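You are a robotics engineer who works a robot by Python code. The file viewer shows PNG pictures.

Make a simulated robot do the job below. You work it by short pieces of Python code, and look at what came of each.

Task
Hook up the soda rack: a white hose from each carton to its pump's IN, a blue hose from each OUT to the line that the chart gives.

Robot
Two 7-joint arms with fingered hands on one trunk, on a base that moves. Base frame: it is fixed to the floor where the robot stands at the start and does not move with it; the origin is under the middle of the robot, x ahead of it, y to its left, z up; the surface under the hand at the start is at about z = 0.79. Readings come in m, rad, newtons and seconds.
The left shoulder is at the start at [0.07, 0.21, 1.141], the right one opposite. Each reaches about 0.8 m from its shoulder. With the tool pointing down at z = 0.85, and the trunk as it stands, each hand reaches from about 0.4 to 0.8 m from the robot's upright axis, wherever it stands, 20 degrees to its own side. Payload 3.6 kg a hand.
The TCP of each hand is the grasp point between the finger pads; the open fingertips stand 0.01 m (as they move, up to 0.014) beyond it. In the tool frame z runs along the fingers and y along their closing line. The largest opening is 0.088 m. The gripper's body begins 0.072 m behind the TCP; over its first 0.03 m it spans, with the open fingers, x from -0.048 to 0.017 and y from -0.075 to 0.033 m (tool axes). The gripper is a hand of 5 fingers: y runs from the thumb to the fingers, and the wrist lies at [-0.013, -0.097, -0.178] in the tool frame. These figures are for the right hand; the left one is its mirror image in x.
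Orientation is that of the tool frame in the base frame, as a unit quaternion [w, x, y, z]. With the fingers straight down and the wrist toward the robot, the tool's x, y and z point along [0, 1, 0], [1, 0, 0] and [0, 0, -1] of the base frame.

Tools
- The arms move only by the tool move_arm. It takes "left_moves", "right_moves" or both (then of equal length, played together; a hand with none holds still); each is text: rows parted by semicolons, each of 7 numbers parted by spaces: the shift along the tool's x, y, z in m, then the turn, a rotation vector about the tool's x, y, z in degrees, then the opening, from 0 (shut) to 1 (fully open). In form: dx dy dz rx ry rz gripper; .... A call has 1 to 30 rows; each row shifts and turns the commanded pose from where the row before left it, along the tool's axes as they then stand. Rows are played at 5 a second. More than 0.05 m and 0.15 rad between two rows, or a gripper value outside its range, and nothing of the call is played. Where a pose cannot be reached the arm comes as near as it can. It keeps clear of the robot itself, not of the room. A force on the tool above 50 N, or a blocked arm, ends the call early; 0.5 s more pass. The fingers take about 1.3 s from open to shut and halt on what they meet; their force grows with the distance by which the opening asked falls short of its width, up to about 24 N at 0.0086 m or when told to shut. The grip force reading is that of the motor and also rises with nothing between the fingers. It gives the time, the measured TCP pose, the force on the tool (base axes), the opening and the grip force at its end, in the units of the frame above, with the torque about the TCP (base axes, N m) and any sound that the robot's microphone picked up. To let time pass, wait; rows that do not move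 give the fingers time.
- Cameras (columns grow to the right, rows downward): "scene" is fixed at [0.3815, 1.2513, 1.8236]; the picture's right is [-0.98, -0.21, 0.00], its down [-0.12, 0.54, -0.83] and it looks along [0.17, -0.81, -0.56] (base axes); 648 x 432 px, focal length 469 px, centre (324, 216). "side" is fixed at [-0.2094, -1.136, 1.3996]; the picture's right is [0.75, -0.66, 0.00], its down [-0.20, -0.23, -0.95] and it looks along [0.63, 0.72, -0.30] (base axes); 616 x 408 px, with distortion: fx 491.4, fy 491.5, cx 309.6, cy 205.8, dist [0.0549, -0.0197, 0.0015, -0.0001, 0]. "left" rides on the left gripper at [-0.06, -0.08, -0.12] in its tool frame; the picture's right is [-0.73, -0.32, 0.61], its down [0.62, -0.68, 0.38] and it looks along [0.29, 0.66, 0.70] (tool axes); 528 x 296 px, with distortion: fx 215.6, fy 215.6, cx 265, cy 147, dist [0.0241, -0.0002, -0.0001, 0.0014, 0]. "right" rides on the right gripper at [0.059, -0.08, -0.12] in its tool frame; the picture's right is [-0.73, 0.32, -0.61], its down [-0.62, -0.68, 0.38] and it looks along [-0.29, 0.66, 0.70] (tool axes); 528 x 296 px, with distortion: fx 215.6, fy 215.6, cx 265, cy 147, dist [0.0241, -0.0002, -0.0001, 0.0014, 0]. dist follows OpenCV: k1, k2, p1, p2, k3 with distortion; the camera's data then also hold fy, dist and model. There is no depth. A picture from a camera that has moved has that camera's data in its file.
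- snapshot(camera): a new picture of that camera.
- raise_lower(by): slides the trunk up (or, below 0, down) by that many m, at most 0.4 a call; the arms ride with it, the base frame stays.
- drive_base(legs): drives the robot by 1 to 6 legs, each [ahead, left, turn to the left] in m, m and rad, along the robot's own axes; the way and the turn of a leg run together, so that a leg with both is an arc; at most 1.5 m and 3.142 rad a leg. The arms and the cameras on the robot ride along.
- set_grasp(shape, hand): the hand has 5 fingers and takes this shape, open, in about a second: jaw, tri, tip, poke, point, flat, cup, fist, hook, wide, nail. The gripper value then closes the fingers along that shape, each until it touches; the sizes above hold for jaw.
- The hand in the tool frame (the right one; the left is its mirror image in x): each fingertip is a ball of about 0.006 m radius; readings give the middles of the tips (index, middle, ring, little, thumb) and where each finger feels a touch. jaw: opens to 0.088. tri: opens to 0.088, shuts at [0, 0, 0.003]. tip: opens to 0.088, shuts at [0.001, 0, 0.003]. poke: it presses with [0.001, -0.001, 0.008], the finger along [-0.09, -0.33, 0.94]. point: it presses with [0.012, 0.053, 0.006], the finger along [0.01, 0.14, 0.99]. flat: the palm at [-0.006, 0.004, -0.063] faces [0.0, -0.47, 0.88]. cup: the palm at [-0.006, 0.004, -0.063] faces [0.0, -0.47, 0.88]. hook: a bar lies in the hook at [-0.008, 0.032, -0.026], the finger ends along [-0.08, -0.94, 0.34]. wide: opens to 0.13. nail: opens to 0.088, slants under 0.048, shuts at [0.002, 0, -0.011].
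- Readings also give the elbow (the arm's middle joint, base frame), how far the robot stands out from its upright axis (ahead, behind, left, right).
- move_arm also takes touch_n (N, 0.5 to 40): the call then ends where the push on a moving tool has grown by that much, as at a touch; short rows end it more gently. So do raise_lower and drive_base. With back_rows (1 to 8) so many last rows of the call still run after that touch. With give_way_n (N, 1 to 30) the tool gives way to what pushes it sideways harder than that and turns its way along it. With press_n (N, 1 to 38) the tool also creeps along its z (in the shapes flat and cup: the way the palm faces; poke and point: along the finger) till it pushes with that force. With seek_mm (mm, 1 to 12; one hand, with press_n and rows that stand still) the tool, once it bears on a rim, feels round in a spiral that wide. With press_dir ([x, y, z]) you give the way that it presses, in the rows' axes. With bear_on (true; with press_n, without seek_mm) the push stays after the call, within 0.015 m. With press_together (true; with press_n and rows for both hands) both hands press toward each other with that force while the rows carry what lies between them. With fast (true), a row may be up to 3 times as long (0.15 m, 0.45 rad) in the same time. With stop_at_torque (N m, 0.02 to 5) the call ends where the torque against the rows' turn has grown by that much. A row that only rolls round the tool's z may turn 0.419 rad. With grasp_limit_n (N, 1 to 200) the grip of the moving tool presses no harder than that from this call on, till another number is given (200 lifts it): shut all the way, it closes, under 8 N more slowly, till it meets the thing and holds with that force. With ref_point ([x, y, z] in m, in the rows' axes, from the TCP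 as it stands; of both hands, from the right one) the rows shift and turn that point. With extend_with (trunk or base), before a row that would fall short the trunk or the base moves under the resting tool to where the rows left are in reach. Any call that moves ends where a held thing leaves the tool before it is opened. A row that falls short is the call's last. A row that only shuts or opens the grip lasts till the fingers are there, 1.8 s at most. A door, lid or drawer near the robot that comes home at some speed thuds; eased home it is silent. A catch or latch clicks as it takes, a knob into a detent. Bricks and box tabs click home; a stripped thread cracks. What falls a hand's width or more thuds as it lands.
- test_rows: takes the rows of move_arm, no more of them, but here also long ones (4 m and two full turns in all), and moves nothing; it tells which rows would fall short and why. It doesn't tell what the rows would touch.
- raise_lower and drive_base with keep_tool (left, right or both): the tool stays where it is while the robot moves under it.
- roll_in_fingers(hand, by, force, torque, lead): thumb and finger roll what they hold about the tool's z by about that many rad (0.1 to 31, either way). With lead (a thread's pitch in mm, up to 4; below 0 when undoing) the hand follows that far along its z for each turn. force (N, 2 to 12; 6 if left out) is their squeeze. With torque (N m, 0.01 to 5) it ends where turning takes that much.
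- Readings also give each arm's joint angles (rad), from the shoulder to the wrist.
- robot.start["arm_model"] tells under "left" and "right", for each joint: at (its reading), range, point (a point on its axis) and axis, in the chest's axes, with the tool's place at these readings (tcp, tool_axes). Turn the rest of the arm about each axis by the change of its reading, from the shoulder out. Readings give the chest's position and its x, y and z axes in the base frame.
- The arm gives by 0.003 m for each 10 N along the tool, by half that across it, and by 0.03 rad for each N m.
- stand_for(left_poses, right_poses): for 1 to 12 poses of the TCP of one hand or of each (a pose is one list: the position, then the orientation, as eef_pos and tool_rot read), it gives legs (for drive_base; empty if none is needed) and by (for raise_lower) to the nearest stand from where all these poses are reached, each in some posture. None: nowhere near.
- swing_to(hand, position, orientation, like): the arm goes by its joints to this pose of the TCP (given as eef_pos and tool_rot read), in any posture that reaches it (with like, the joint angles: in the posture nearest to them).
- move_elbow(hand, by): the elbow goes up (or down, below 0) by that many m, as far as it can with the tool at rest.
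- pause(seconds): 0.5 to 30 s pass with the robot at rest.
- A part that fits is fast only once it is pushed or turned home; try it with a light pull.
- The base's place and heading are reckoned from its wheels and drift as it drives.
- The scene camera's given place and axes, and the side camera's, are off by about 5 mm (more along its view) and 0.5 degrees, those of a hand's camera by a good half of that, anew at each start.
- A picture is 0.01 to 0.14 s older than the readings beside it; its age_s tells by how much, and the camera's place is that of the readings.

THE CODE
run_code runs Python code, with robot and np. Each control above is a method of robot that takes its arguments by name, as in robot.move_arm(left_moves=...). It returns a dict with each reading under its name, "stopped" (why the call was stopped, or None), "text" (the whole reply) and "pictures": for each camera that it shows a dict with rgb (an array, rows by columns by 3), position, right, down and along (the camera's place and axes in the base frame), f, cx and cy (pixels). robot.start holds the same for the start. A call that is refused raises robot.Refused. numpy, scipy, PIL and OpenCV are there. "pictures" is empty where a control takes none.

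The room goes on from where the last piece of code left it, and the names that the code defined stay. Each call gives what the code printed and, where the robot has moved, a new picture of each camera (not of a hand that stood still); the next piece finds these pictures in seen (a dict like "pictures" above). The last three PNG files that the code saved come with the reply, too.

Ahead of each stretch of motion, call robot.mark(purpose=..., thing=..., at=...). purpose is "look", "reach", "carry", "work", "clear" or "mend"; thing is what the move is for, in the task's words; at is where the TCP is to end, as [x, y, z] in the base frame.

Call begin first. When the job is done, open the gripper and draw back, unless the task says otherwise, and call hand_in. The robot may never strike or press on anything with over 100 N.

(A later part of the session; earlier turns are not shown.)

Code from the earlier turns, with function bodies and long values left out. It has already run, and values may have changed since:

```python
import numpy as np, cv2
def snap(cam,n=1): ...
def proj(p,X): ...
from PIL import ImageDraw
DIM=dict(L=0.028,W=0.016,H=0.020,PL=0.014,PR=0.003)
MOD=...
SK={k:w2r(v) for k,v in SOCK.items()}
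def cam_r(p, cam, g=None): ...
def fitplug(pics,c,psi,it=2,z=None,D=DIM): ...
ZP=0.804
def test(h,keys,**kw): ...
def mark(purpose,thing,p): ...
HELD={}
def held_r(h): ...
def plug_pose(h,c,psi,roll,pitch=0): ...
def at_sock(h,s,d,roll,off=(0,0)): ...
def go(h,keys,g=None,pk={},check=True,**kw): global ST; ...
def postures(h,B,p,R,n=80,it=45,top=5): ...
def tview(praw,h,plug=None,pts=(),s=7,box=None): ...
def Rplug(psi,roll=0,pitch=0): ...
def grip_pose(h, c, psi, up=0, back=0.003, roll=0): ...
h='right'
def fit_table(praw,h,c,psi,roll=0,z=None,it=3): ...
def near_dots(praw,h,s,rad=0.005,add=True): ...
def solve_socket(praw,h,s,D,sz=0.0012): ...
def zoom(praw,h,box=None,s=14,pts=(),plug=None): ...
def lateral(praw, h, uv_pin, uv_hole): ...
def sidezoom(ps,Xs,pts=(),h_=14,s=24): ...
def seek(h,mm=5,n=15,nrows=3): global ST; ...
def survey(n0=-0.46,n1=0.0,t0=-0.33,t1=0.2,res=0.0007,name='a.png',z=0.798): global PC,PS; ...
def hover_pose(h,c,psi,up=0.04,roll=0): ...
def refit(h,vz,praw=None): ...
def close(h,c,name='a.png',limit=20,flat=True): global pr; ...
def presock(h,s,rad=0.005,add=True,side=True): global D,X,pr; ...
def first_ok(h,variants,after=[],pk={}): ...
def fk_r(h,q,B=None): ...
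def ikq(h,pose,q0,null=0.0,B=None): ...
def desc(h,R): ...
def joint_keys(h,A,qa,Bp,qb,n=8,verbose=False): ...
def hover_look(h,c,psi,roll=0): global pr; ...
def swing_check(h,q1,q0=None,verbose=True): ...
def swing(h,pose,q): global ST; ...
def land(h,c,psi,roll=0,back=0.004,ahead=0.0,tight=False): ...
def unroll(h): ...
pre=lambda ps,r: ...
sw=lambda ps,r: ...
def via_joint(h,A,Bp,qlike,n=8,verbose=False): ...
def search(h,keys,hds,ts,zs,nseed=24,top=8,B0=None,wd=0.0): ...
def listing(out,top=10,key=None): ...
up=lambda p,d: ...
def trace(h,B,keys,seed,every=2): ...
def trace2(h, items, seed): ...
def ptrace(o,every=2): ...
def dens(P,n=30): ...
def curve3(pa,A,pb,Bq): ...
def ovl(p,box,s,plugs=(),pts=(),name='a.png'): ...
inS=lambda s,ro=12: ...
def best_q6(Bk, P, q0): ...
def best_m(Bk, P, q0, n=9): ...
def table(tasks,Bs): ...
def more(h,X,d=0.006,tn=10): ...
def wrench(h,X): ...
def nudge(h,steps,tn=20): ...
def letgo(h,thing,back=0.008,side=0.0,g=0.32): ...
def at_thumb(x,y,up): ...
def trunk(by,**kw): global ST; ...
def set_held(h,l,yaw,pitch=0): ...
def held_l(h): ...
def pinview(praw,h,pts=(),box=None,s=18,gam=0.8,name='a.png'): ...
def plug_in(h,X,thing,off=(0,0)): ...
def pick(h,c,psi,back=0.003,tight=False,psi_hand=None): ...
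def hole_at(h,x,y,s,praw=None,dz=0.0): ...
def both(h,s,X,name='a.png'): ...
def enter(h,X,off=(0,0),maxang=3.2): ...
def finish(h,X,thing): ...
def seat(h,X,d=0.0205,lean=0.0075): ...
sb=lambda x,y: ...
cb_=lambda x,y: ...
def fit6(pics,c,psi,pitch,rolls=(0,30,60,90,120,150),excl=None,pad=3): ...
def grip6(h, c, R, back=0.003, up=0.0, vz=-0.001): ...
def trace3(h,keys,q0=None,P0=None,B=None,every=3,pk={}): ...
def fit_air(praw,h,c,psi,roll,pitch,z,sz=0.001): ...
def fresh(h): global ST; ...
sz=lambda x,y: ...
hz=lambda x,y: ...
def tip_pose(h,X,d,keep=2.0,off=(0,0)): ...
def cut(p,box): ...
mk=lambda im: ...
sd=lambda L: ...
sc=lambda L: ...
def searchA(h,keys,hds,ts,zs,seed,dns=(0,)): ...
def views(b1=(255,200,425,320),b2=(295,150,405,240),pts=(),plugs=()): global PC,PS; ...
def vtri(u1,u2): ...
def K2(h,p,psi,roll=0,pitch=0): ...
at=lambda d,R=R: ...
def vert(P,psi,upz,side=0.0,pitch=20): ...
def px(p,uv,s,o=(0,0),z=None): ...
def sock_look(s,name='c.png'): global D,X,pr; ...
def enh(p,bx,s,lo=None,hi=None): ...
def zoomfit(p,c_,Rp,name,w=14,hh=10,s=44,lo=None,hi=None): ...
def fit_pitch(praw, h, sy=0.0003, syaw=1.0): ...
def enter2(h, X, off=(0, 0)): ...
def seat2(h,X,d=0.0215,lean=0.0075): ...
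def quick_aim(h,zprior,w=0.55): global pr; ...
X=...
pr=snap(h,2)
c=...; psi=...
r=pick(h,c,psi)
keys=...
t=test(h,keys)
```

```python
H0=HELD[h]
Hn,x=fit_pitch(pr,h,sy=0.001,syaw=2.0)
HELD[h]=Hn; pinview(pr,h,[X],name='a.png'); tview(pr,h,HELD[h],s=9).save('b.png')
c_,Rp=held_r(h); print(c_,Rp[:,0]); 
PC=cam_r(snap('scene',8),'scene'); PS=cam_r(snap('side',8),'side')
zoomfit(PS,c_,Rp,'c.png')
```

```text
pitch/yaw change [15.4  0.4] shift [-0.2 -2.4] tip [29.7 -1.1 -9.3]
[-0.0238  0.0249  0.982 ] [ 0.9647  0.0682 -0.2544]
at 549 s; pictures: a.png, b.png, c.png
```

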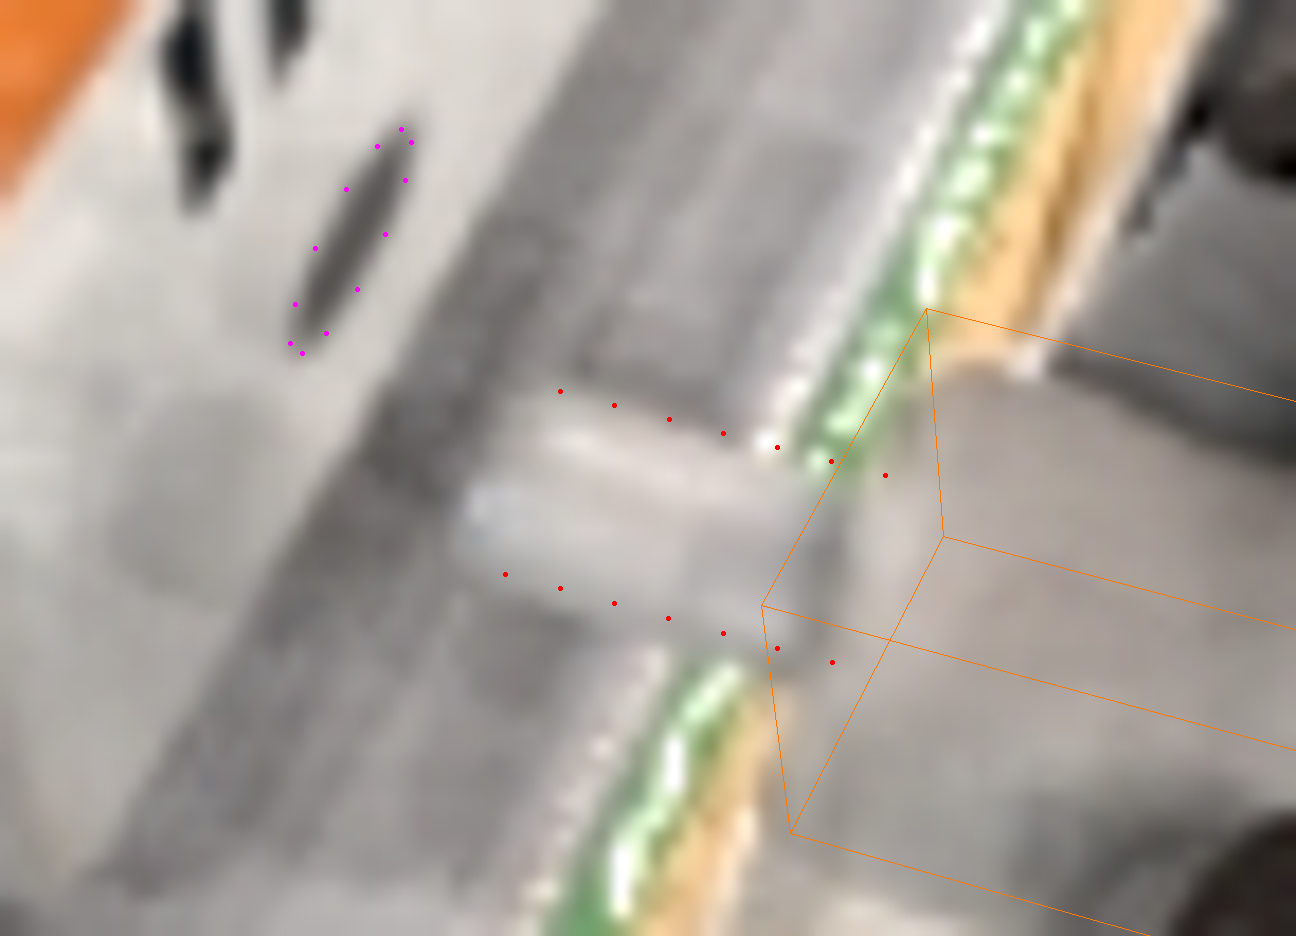

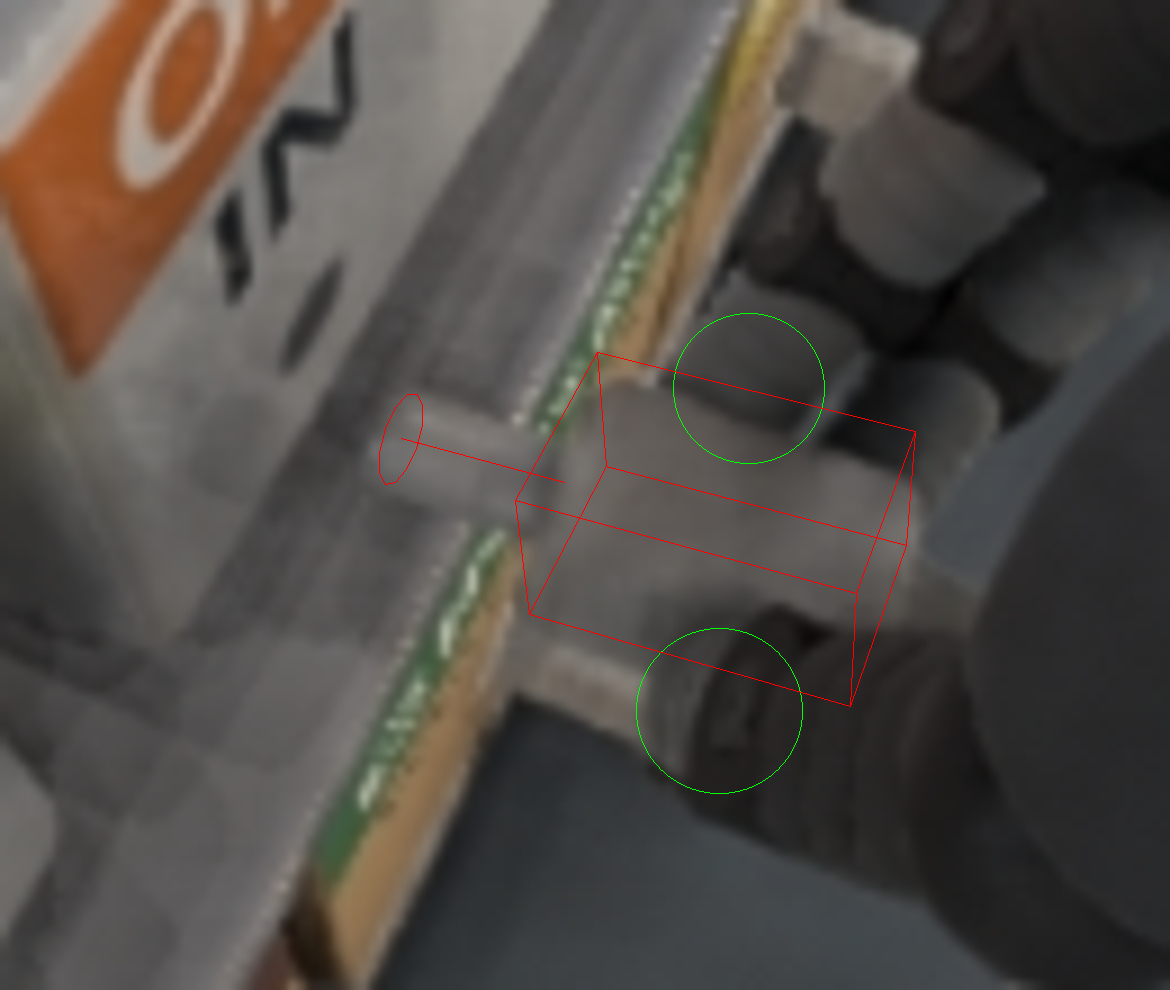

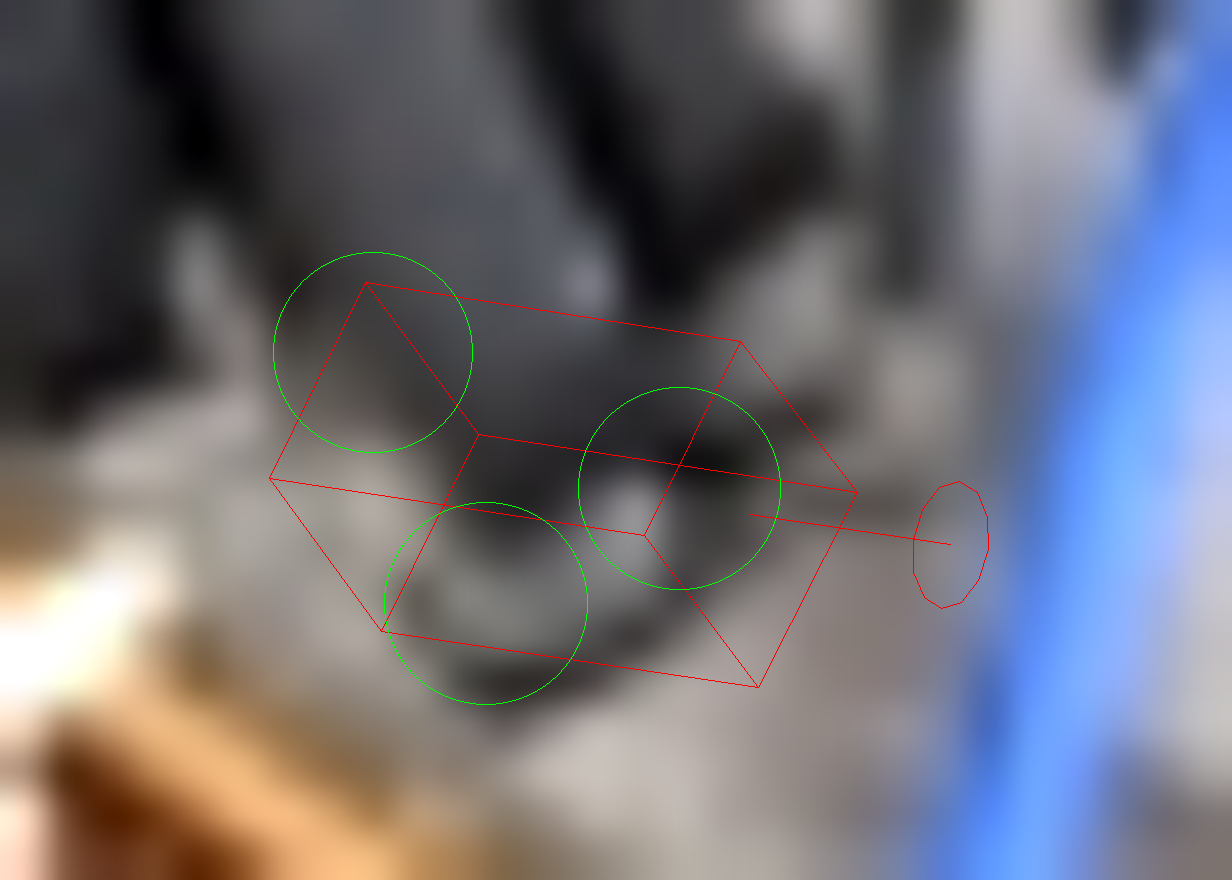

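```python
set_held(h,[2.9,1.3,-1.0],4.5,0); pinview(pr,h,[X],name='a.png'); tview(pr,h,HELD[h],s=9).save('b.png')
c_,Rp=held_r(h); print(c_,Rp[:,0]); 
off=SK['I3']-X
zoomfit(PS,c_+off,Rp,'c.png',w=18,hh=12,s=36)
print(proj(PS,[SK['I3'],SK['O3'],c_+Rp[:,0]*0.008]))
```

```text
[-0.0241  0.0277  0.9835] [0.9967 0.0793 0.0172]
[[410.1315 215.6919]
 [419.6613 221.8162]
 [399.4043 216.2587]]
at 549 s; pictures: a.png, b.png, c.png
```

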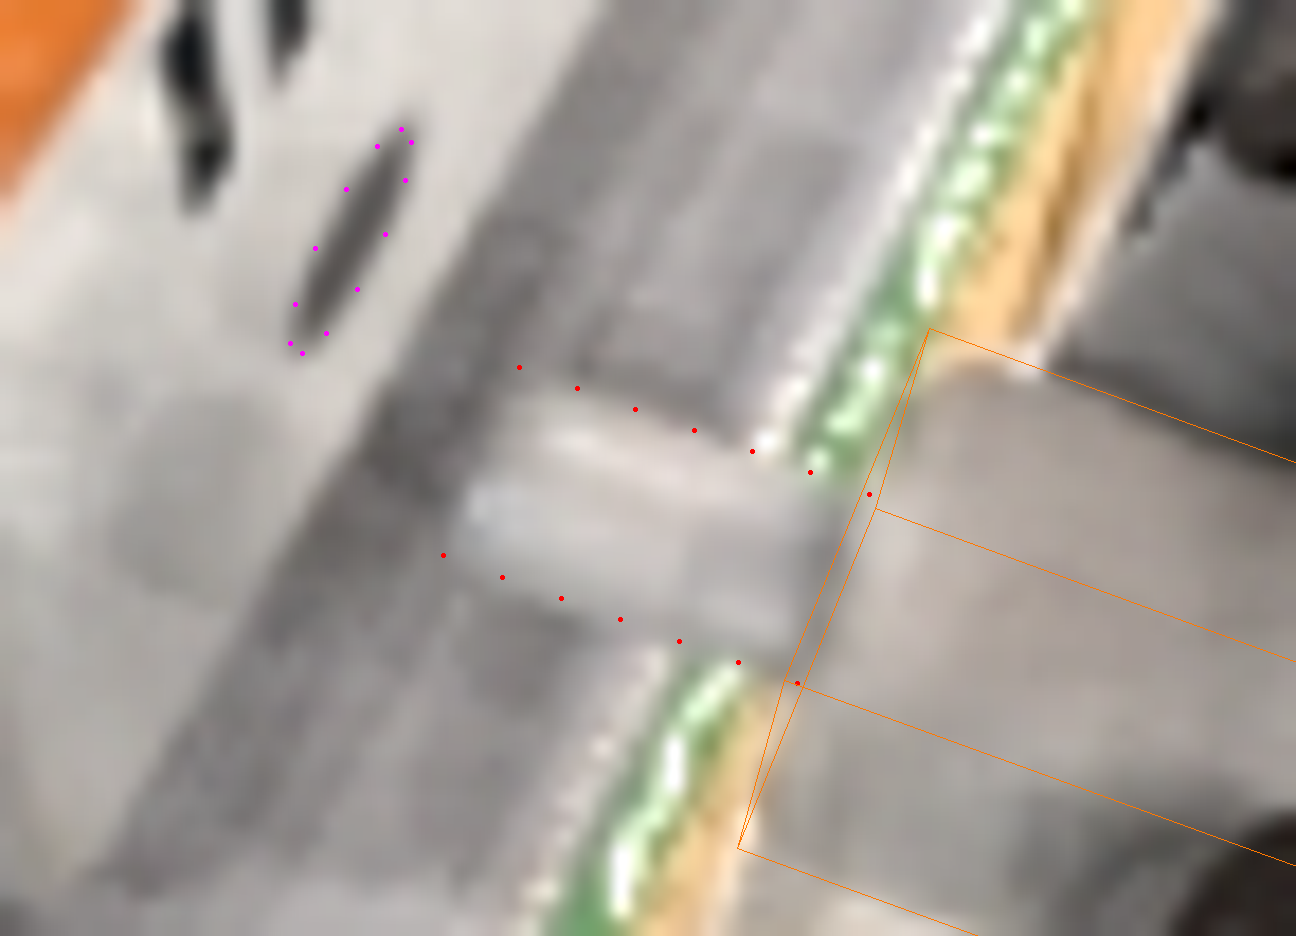

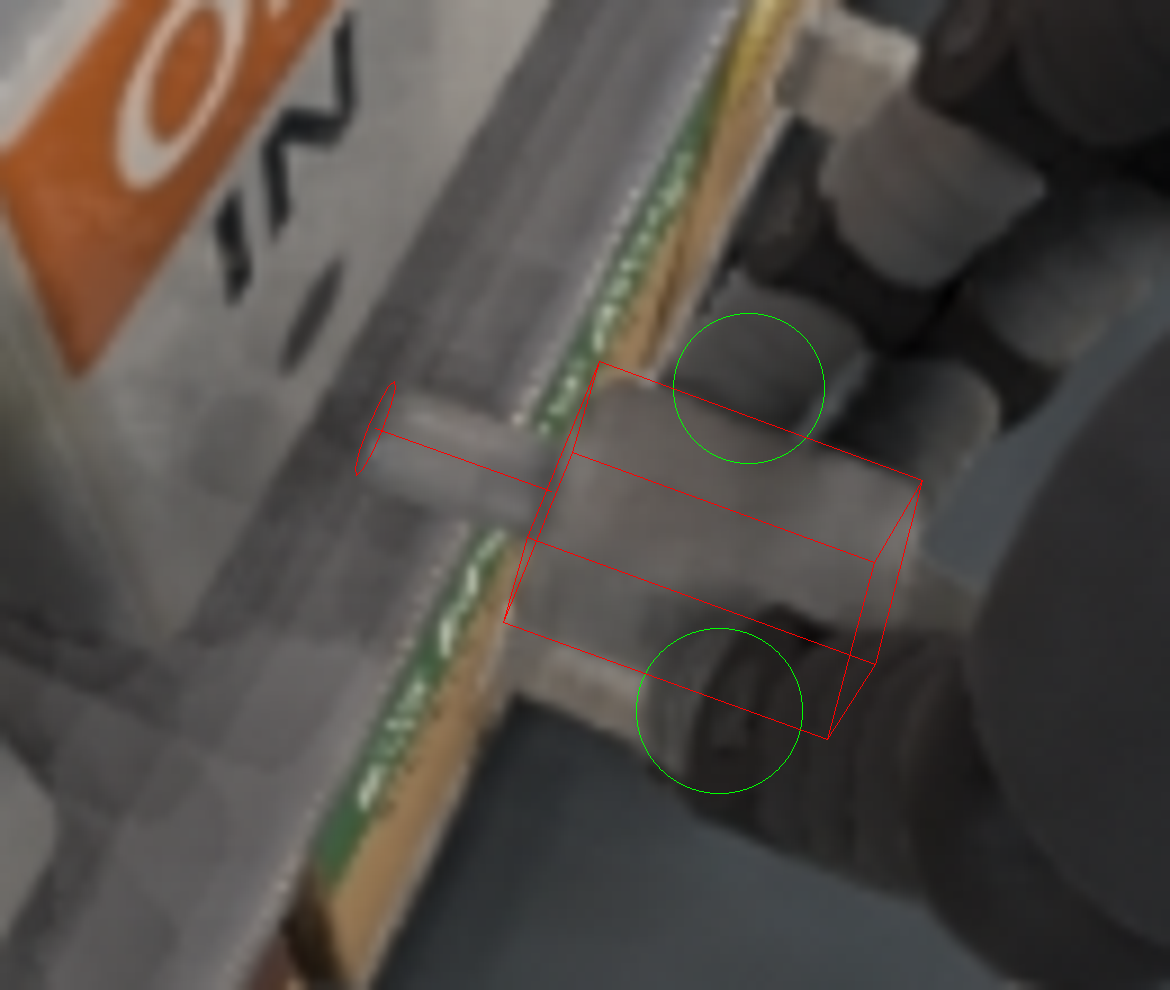

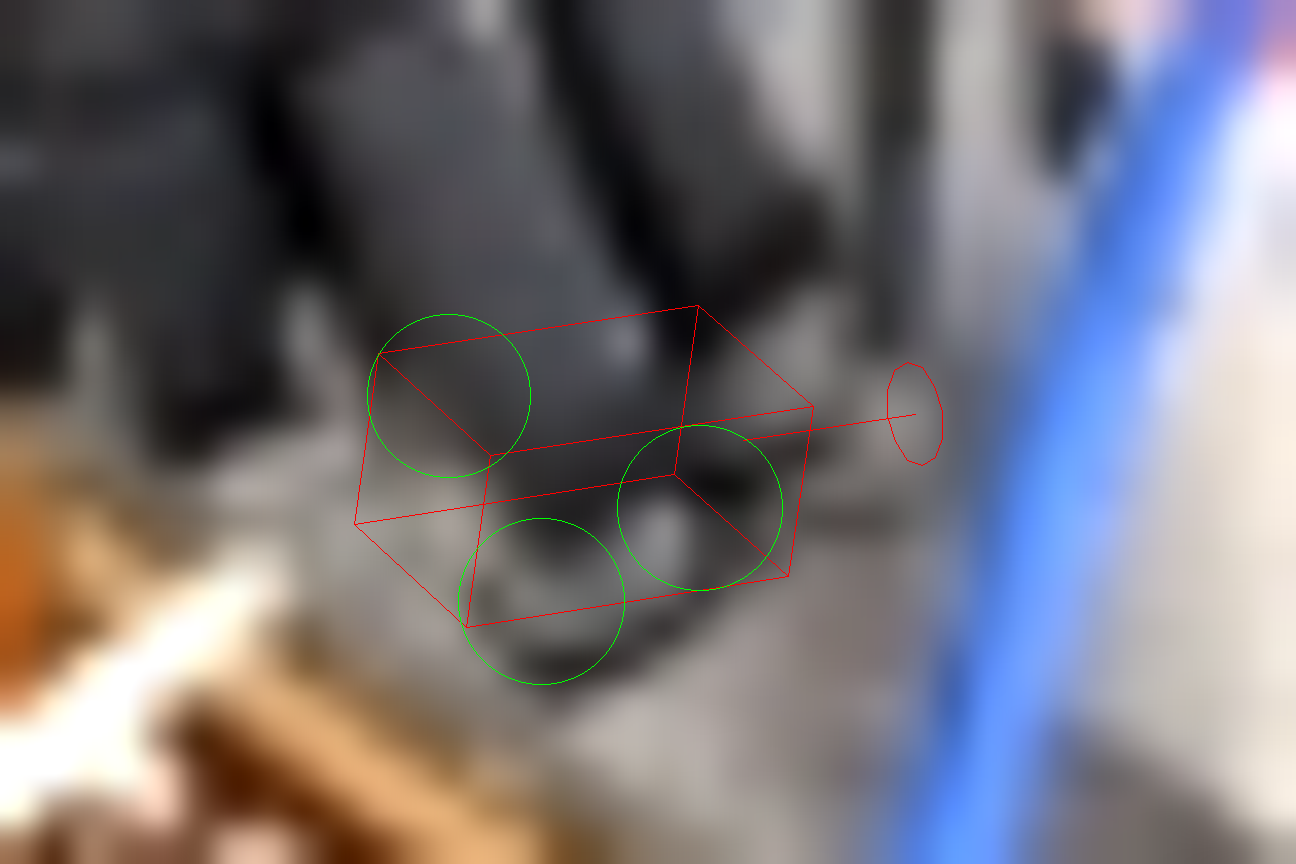

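```python
PS=cam_r(snap('side',20),'side')
u=proj(PS,SK['I3'])[0]; bx=(int(u[0])-26,int(u[1])-14,int(u[0])+16,int(u[1])+14)
i=enh(PS,bx,36,20,150); d=ImageDraw.Draw(i)
for X_,col in [(SK['I3'],(255,0,255)),(SK['O3'],(255,0,255)),(c_+off+Rp[:,0]*0.0275,(255,0,0)),(c_+off+Rp[:,0]*0.0133,(255,0,0))]:
    w=(proj(PS,X_)[0]-bx[:2]+0.5)*36; d.ellipse([w[0]-4,w[1]-4,w[0]+4,w[1]+4],outline=col)
i.save('a.png')
zoomfit(PC,c_+off,Rp,'b.png',w=14,hh=10,s=44)
```

```text
at 549 s; pictures: a.png, b.png
```

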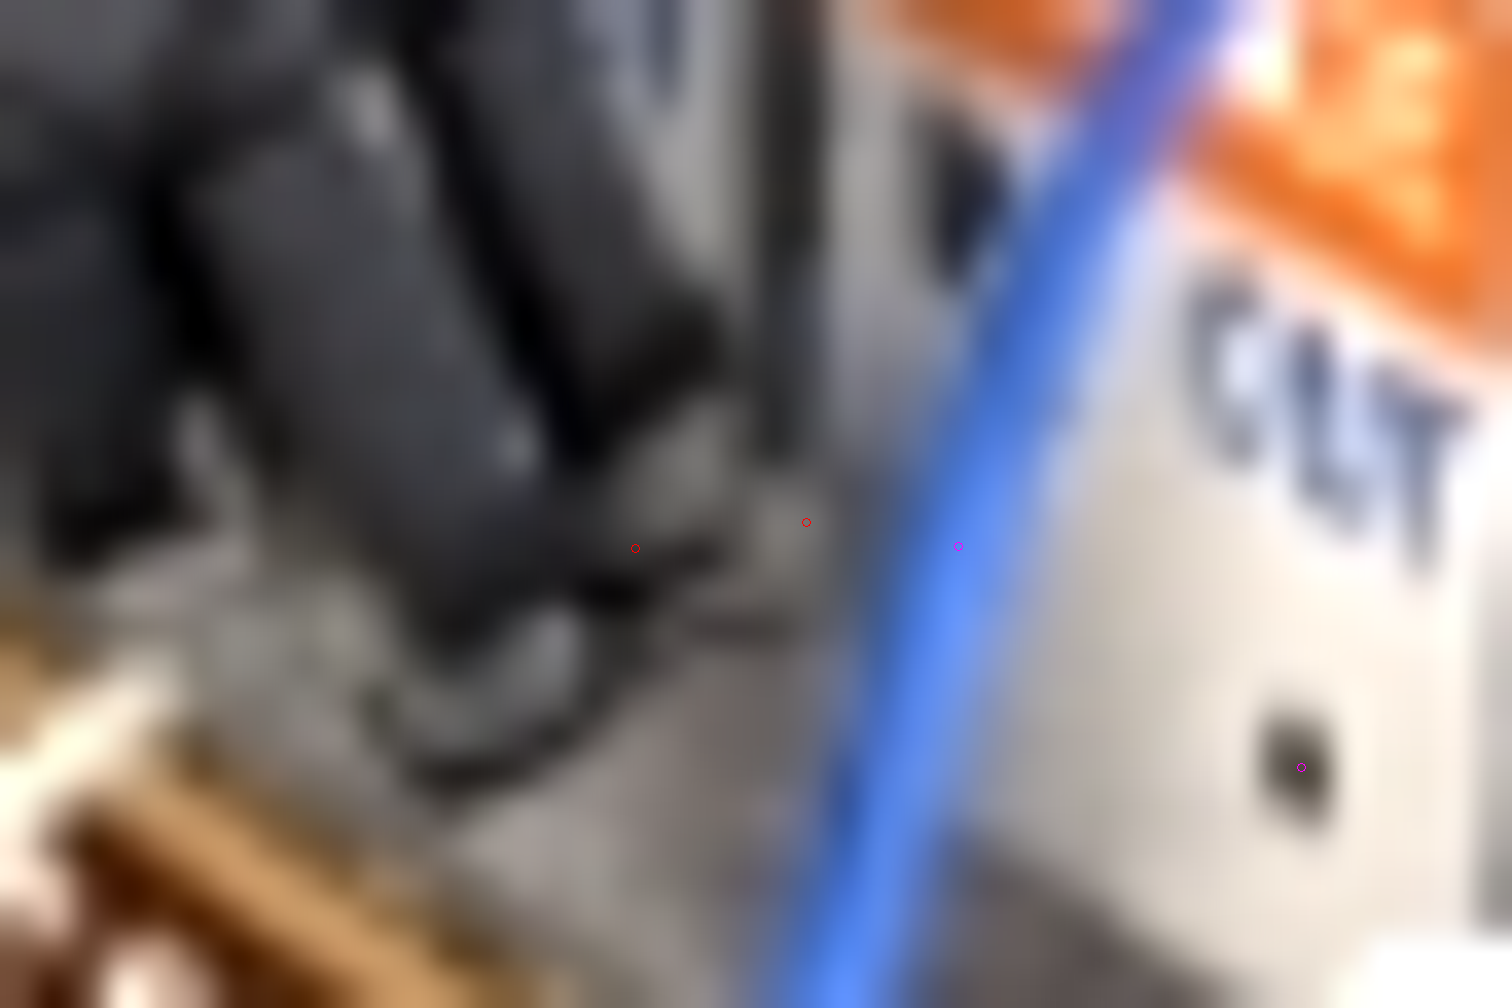

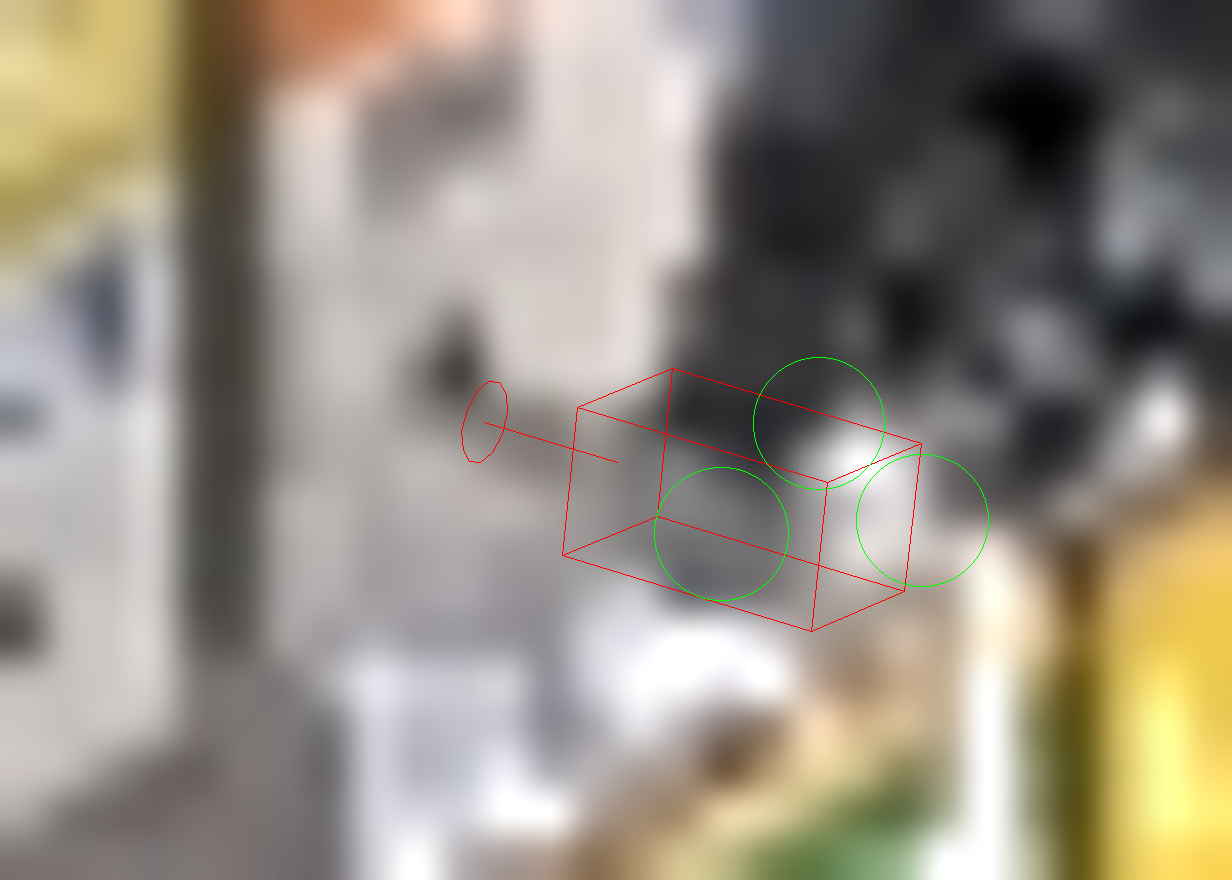

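```python
set_held(h,[2.9,1.2,-1.0],2.8,3.2); pinview(pr,h,[X],name='a.png')
c_,Rp=held_r(h); print(c_+Rp[:,0]*0.0275-X, Rp[:,0])
r=plug_in(h,X,'white hose into the IN of the ORANGE pump'); print(r)
```

```text
[-0.009   0.0056 -0.0009] [ 0.9973  0.0599 -0.043 ]
right p [-0.0149  0.0208  0.9876] F [-2.3  1.9 -0.5] w 0.0111 gf 20.4 q [ 0.75  2.36 -1.53  1.61 -1.7   0.94 -0.66] t 551.2
   tips [[6.1, 11.2, 2.9], [-1.3, -13.1, 2.0]] touch [[7.3, 6.7, 3.2], [-8.5, 7.7, 3.4], [-1.2, -9.1, 1.7]]
body front - socket mm [-9.7 -0.6  0.7] axis [ 0.999  0.036 -0.024]
   F [-2.3  1.9 -0.5] M about pin [ 0.002 -0.022 -0.016] False
right p [-0.0005  0.0251  0.9893] F [-15.4  -5.8  -0.2] w 0.0119 gf 24.4 q [ 0.74  2.3  -1.5   1.53 -1.68  0.96 -0.7 ] t 553.4
   tips [[3.9, 11.9, 2.7], [-5.0, -10.6, 0.9]] touch [[4.5, 9.2, 3.4], [-10.1, 8.1, 3.3], [-4.4, -7.5, 1.1]]
  EXTRA: ['heard: snap']
body front - socket mm [4.8 3.6 2.4] axis [ 0.999  0.028 -0.028]
   F [-15.4  -5.8  -0.2] M about pin [-0.013 -0.066  0.054] True
right p [-0.0009  0.0236  0.9869] F [ 0.3  0.8 -1.1] w 0.0283 gf 0.1 q [ 0.74  2.32 -1.52  1.56 -1.69  0.94 -0.68] t 555.2
True
at 555 s; pictures: scene, right, side, a.png
```

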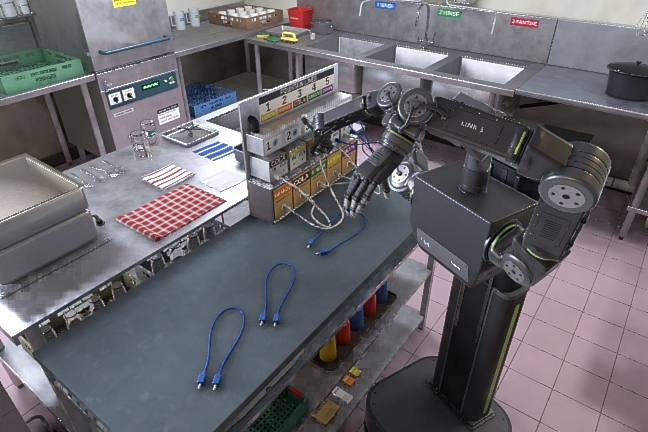

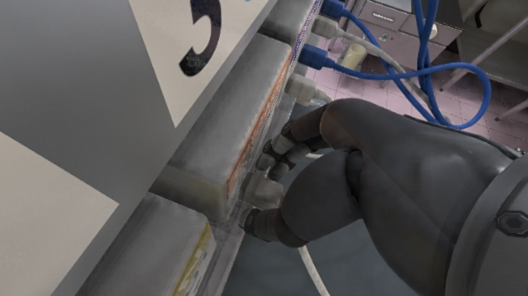

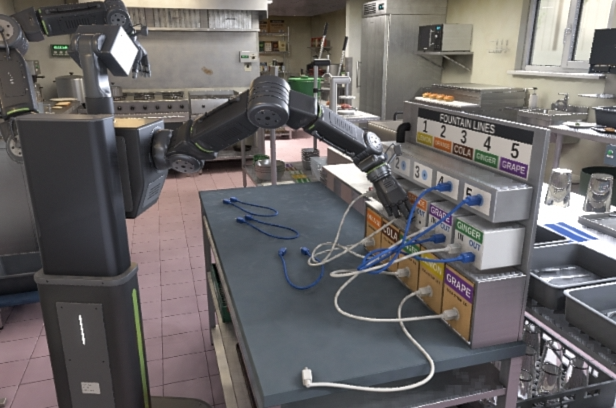

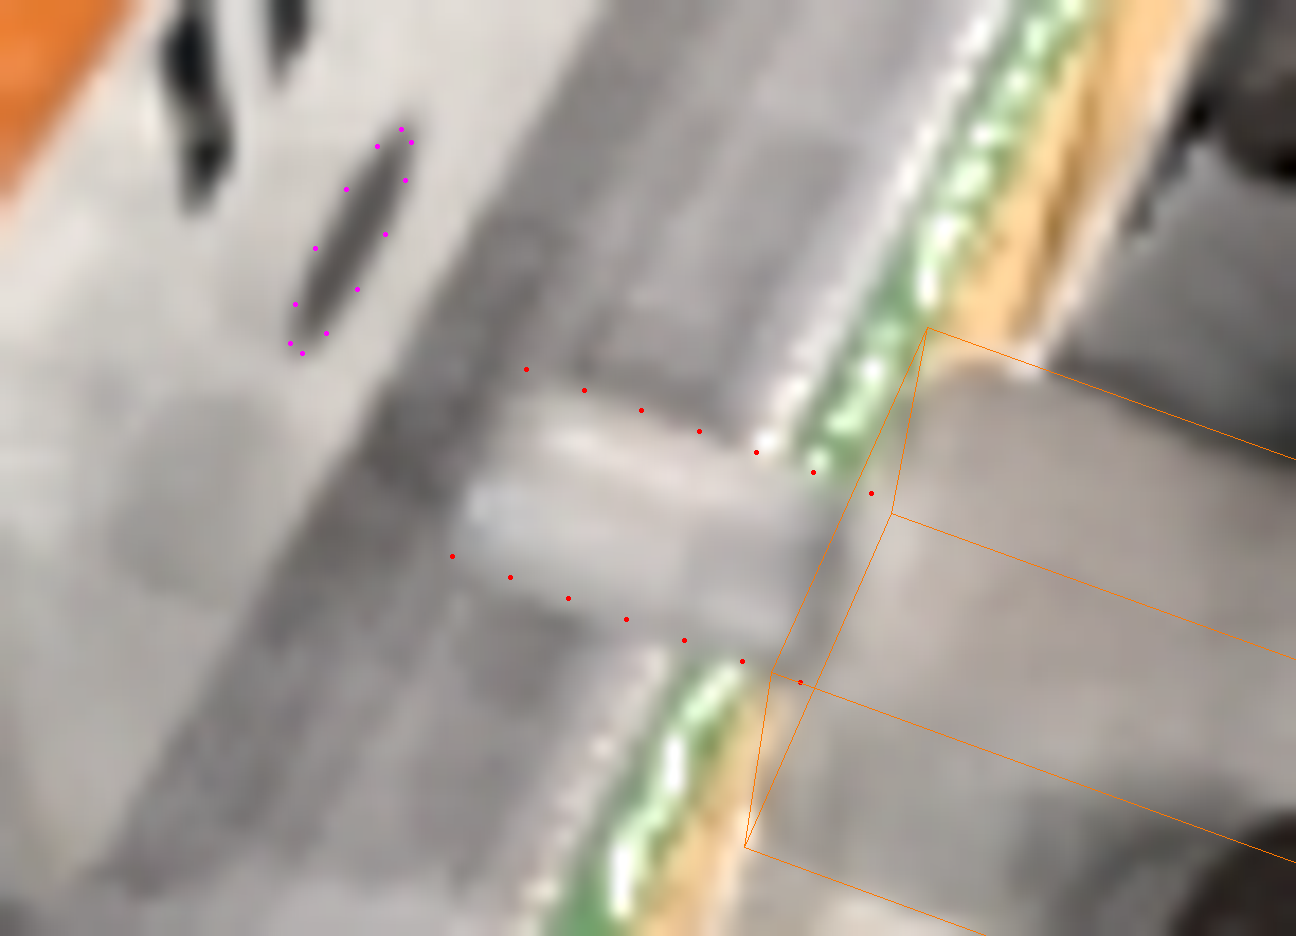

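```python
survey(-0.47,0.0,-0.42,0.15,0.0007,'a.png')
u=proj(PS,[[-0.36,-0.285,0.798]])[0]; print(u)
c3,psi3,e=fitplug([PS],np.array([-0.36,-0.28,ZP]),85); print(c3,psi3,e)
zoomfit(PS,c3,Rplug(psi3,0),'b.png',w=24,hh=20,s=24,hi=255)
```

```text
[306.9649 374.6551]
[-0.3619 -0.2914  0.7982] 79.81348385334964 27.37522354455207
at 555 s; pictures: a.png, b.png
```

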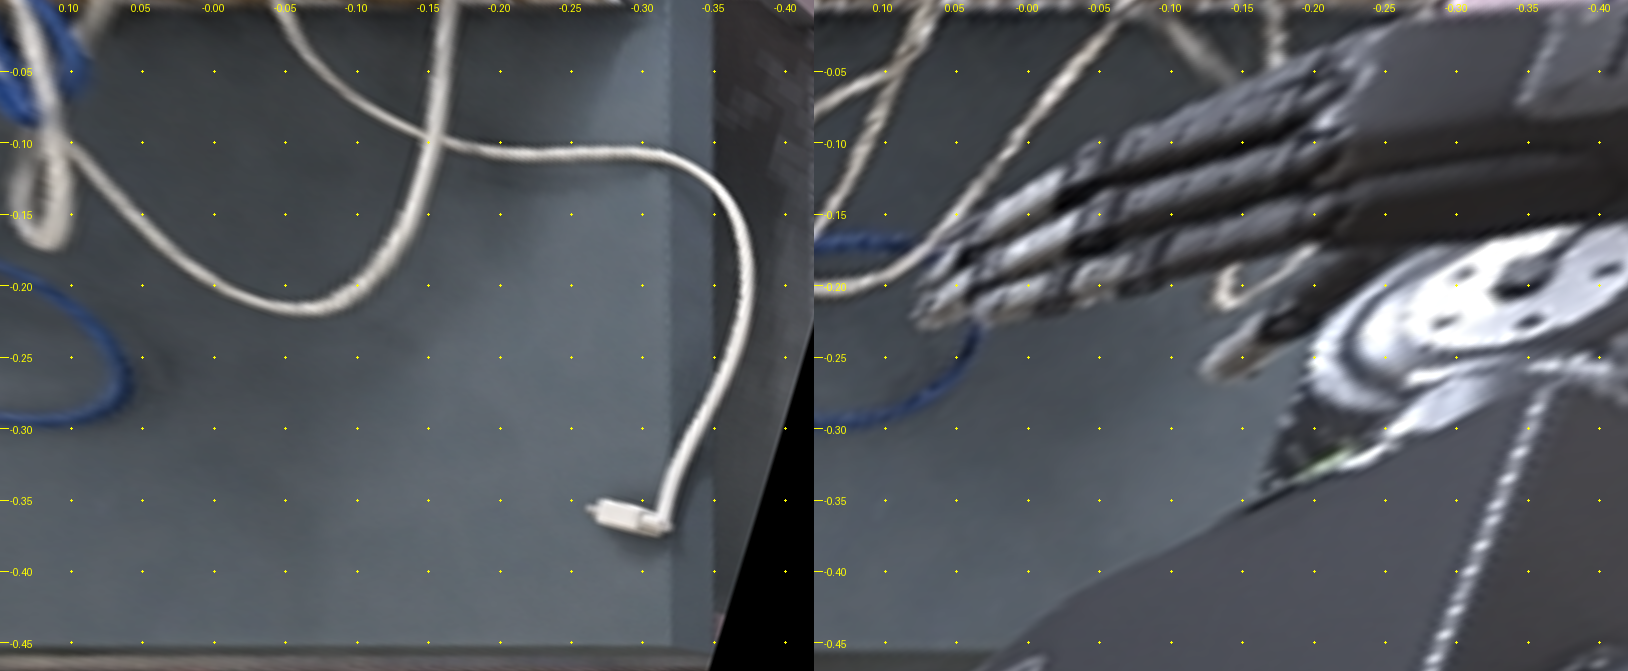

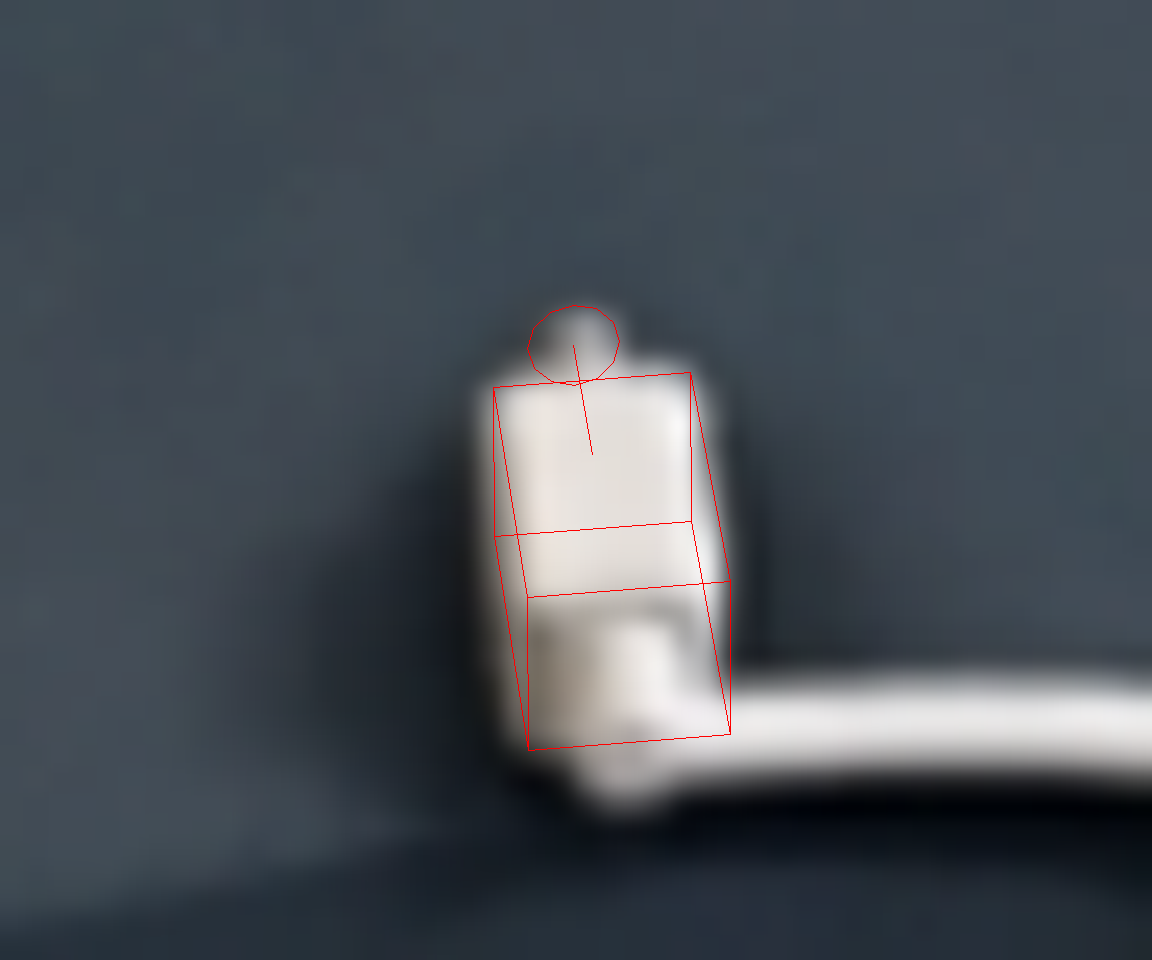

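```python
print(MOD[h]['rng'])
c3=np.array([-0.362,-0.2914,ZP]); psi3=79.5
Pp=grip_pose(h,c3,psi3,0.0)
set_held(h,[3,0.5,-1],0,0)
PI2=at_sock(h,'I2',0.0,10)
for tb in [0.27,0.15,0.05,-0.05,-0.15]:
  for cz in [1.15,1.25]:
    B=[-0.75,tb,1.183,cz]
    o=postures(h,B,*Pp); o2=postures(h,B,*PI2)
    print(tb,cz,'pick',[(round(m,2),q.round(2).tolist()) for m,q,_ in o[:3]]); print('      I2',[(round(m,2),q.round(2).tolist()) for m,q,_ in o2[:2]])
```

```text
[[-1.1519  2.9671]
 [-0.4014  2.5656]
 [-2.5656  2.5656]
 [ 0.0349  2.5133]
 [-2.8623  2.8623]
 [-1.4137  1.4137]
 [-3.002   3.002 ]]
0.27 1.15 pick []
      I2 [(np.float64(0.83), [2.04, 0.51, 1.72, 1.68, -2.03, -0.55, 0.9]), (np.float64(0.73), [2.0, 0.5, 1.71, 1.68, 1.17, 0.59, -2.27])]
0.27 1.25 pick []
      I2 [(np.float64(0.71), [1.53, 0.52, 1.85, 1.63, -1.49, -0.7, 0.76]), (np.float64(0.63), [1.44, 0.5, 1.81, 1.63, 1.72, 0.79, -2.37])]
0.15 1.15 pick [(np.float64(0.11), [-1.04, -0.07, 1.77, 1.13, 1.78, -1.29, -0.75]), (np.float64(0.11), [-1.05, -0.07, 1.76, 1.13, -1.35, 1.28, 2.39])]
      I2 [(np.float64(0.66), [1.96, 0.26, 1.83, 1.67, 0.9, 0.63, -1.82]), (np.float64(0.63), [1.82, 0.23, 1.73, 1.67, -2.02, -0.76, 1.2])]
0.15 1.25 pick [(np.float64(0.2), [-0.94, 0.08, 1.68, 0.72, 1.84, -1.21, -1.06]), (np.float64(0.16), [-1.0, 0.08, 1.54, 0.72, -1.15, 1.16, 2.06]), (np.float64(0.1), [1.9, 2.44, 2.3, 0.72, 1.57, 1.31, 1.33])]
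      I2 [(np.float64(0.67), [1.6, 0.27, 1.89, 1.62, -1.81, -0.66, 1.19]), (np.float64(0.65), [1.51, 0.24, 1.82, 1.62, 1.44, 0.75, -1.98])]
0.05 1.15 pick [(np.float64(0.08), [-0.9, -0.32, 1.77, 1.67, 1.61, -1.21, -0.47]), (np.float64(0.08), [-0.91, -0.32, 1.76, 1.67, -1.52, 1.21, 2.67])]
      I2 [(np.float64(0.5), [1.81, 0.1, 1.8, 1.53, 0.89, 0.84, -1.57]), (np.float64(0.49), [1.77, 0.09, 1.76, 1.53, -2.19, -0.88, 1.53])]
0.05 1.25 pick [(np.float64(0.15), [-0.77, -0.25, 1.72, 1.39, -1.56, 1.12, 2.42]), (np.float64(0.15), [-0.77, -0.25, 1.71, 1.39, 1.58, -1.12, -0.72]), (np.float64(0.06), [1.79, 2.14, 2.31, 1.39, 1.83, 1.36, 0.92])]
      I2 [(np.float64(0.55), [1.65, 0.14, 1.96, 1.48, 0.97, 0.7, -1.5]), (np.float64(0.54), [1.63, 0.14, 1.93, 1.48, -2.13, -0.72, 1.62])]
-0.05 1.15 pick []
      I2 [(np.float64(0.49), [1.94, 0.1, 2.07, 1.27, 0.4, 0.92, -1.07]), (np.float64(0.34), [1.71, 0.03, 1.75, 1.27, -2.28, -1.07, 1.83])]
-0.05 1.25 pick []
      I2 [(np.float64(0.5), [1.68, 0.11, 2.06, 1.22, 0.63, 0.84, -1.08]), (np.float64(0.44), [1.52, 0.05, 1.82, 1.21, -2.17, -0.97, 1.91])]
-0.15 1.15 pick []
      I2 [(np.float64(0.16), [1.78, 0.15, 2.07, 0.79, 0.41, 1.25, -0.87]), (np.float64(0.09), [1.67, 0.11, 1.77, 0.79, -2.39, -1.32, 2.16])]
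-0.15 1.25 pick []
      I2 [(np.float64(0.24), [1.56, 0.18, 2.04, 0.69, 0.57, 1.18, -0.8]), (np.float64(0.17), [1.46, 0.15, 1.77, 0.69, -2.27, -1.24, 2.26])]
at 555 s; pictures: none, as the robot has not moved
```

```python
np.set_printoptions(suppress=True,linewidth=200)
def fam(B,P,n=160):
    o=postures(h,B,*P,n=n,top=12); return [(float(round(m,2)),q.round(2).tolist(),e.round(2).tolist()) for m,q,e in o if q[5]>0]
for tb in [-0.05,-0.15,-0.3,-0.45,-0.6]:
  for cz in [1.15,1.3]:
    B=[-0.75,tb,1.183,cz]
    print(tb,cz)
    for r_ in fam(B,Pp): print('    ',r_)
```

```text
-0.05 1.15
-0.05 1.3
     (0.09, [2.03, 2.07, 2.23, 1.6, 2.02, 1.32, 0.65], [-0.07, -0.47, -0.09])
     (0.08, [-1.01, -0.32, 1.07, 1.6, -1.32, 0.56, 2.45], [-0.18, -0.14, -0.17])
-0.15 1.15
-0.15 1.3
     (0.07, [2.14, 1.99, 2.26, 1.88, 2.2, 1.34, 0.37], [-0.04, -0.48, -0.09])
     (0.03, [-0.89, 1.18, -1.02, 1.88, 2.23, 1.38, 0.4], [-0.03, -0.48, -0.1])
-0.3 1.15
-0.3 1.3
     (0.19, [-0.95, 0.92, -0.45, 2.09, 2.42, 1.22, -0.27], [-0.08, -0.44, -0.14])
     (0.07, [-1.08, 0.13, 0.16, 2.09, 2.45, 0.64, -1.05], [-0.19, -0.25, -0.17])
     (0.04, [2.45, 2.04, 2.32, 2.09, 2.5, 1.38, -0.07], [-0.02, -0.47, -0.13])
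-0.45 1.15
-0.45 1.3
     (0.37, [-0.66, 0.1, -0.02, 2.04, 2.49, 0.99, -1.28], [-0.09, -0.24, -0.26])
-0.6 1.15
     (0.03, [-0.15, -0.3, 0.02, 2.2, 2.38, 1.38, -1.9], [0.05, -0.12, -0.29])
-0.6 1.3
     (0.31, [-0.21, -0.08, -0.07, 1.74, 2.4, 1.1, -1.41], [0.03, -0.18, -0.3])
     (0.05, [1.29, 0.45, -2.51, 1.74, -2.62, 1.35, 0.35], [0.33, -0.33, -0.1])
at 555 s; pictures: none, as the robot has not moved
```

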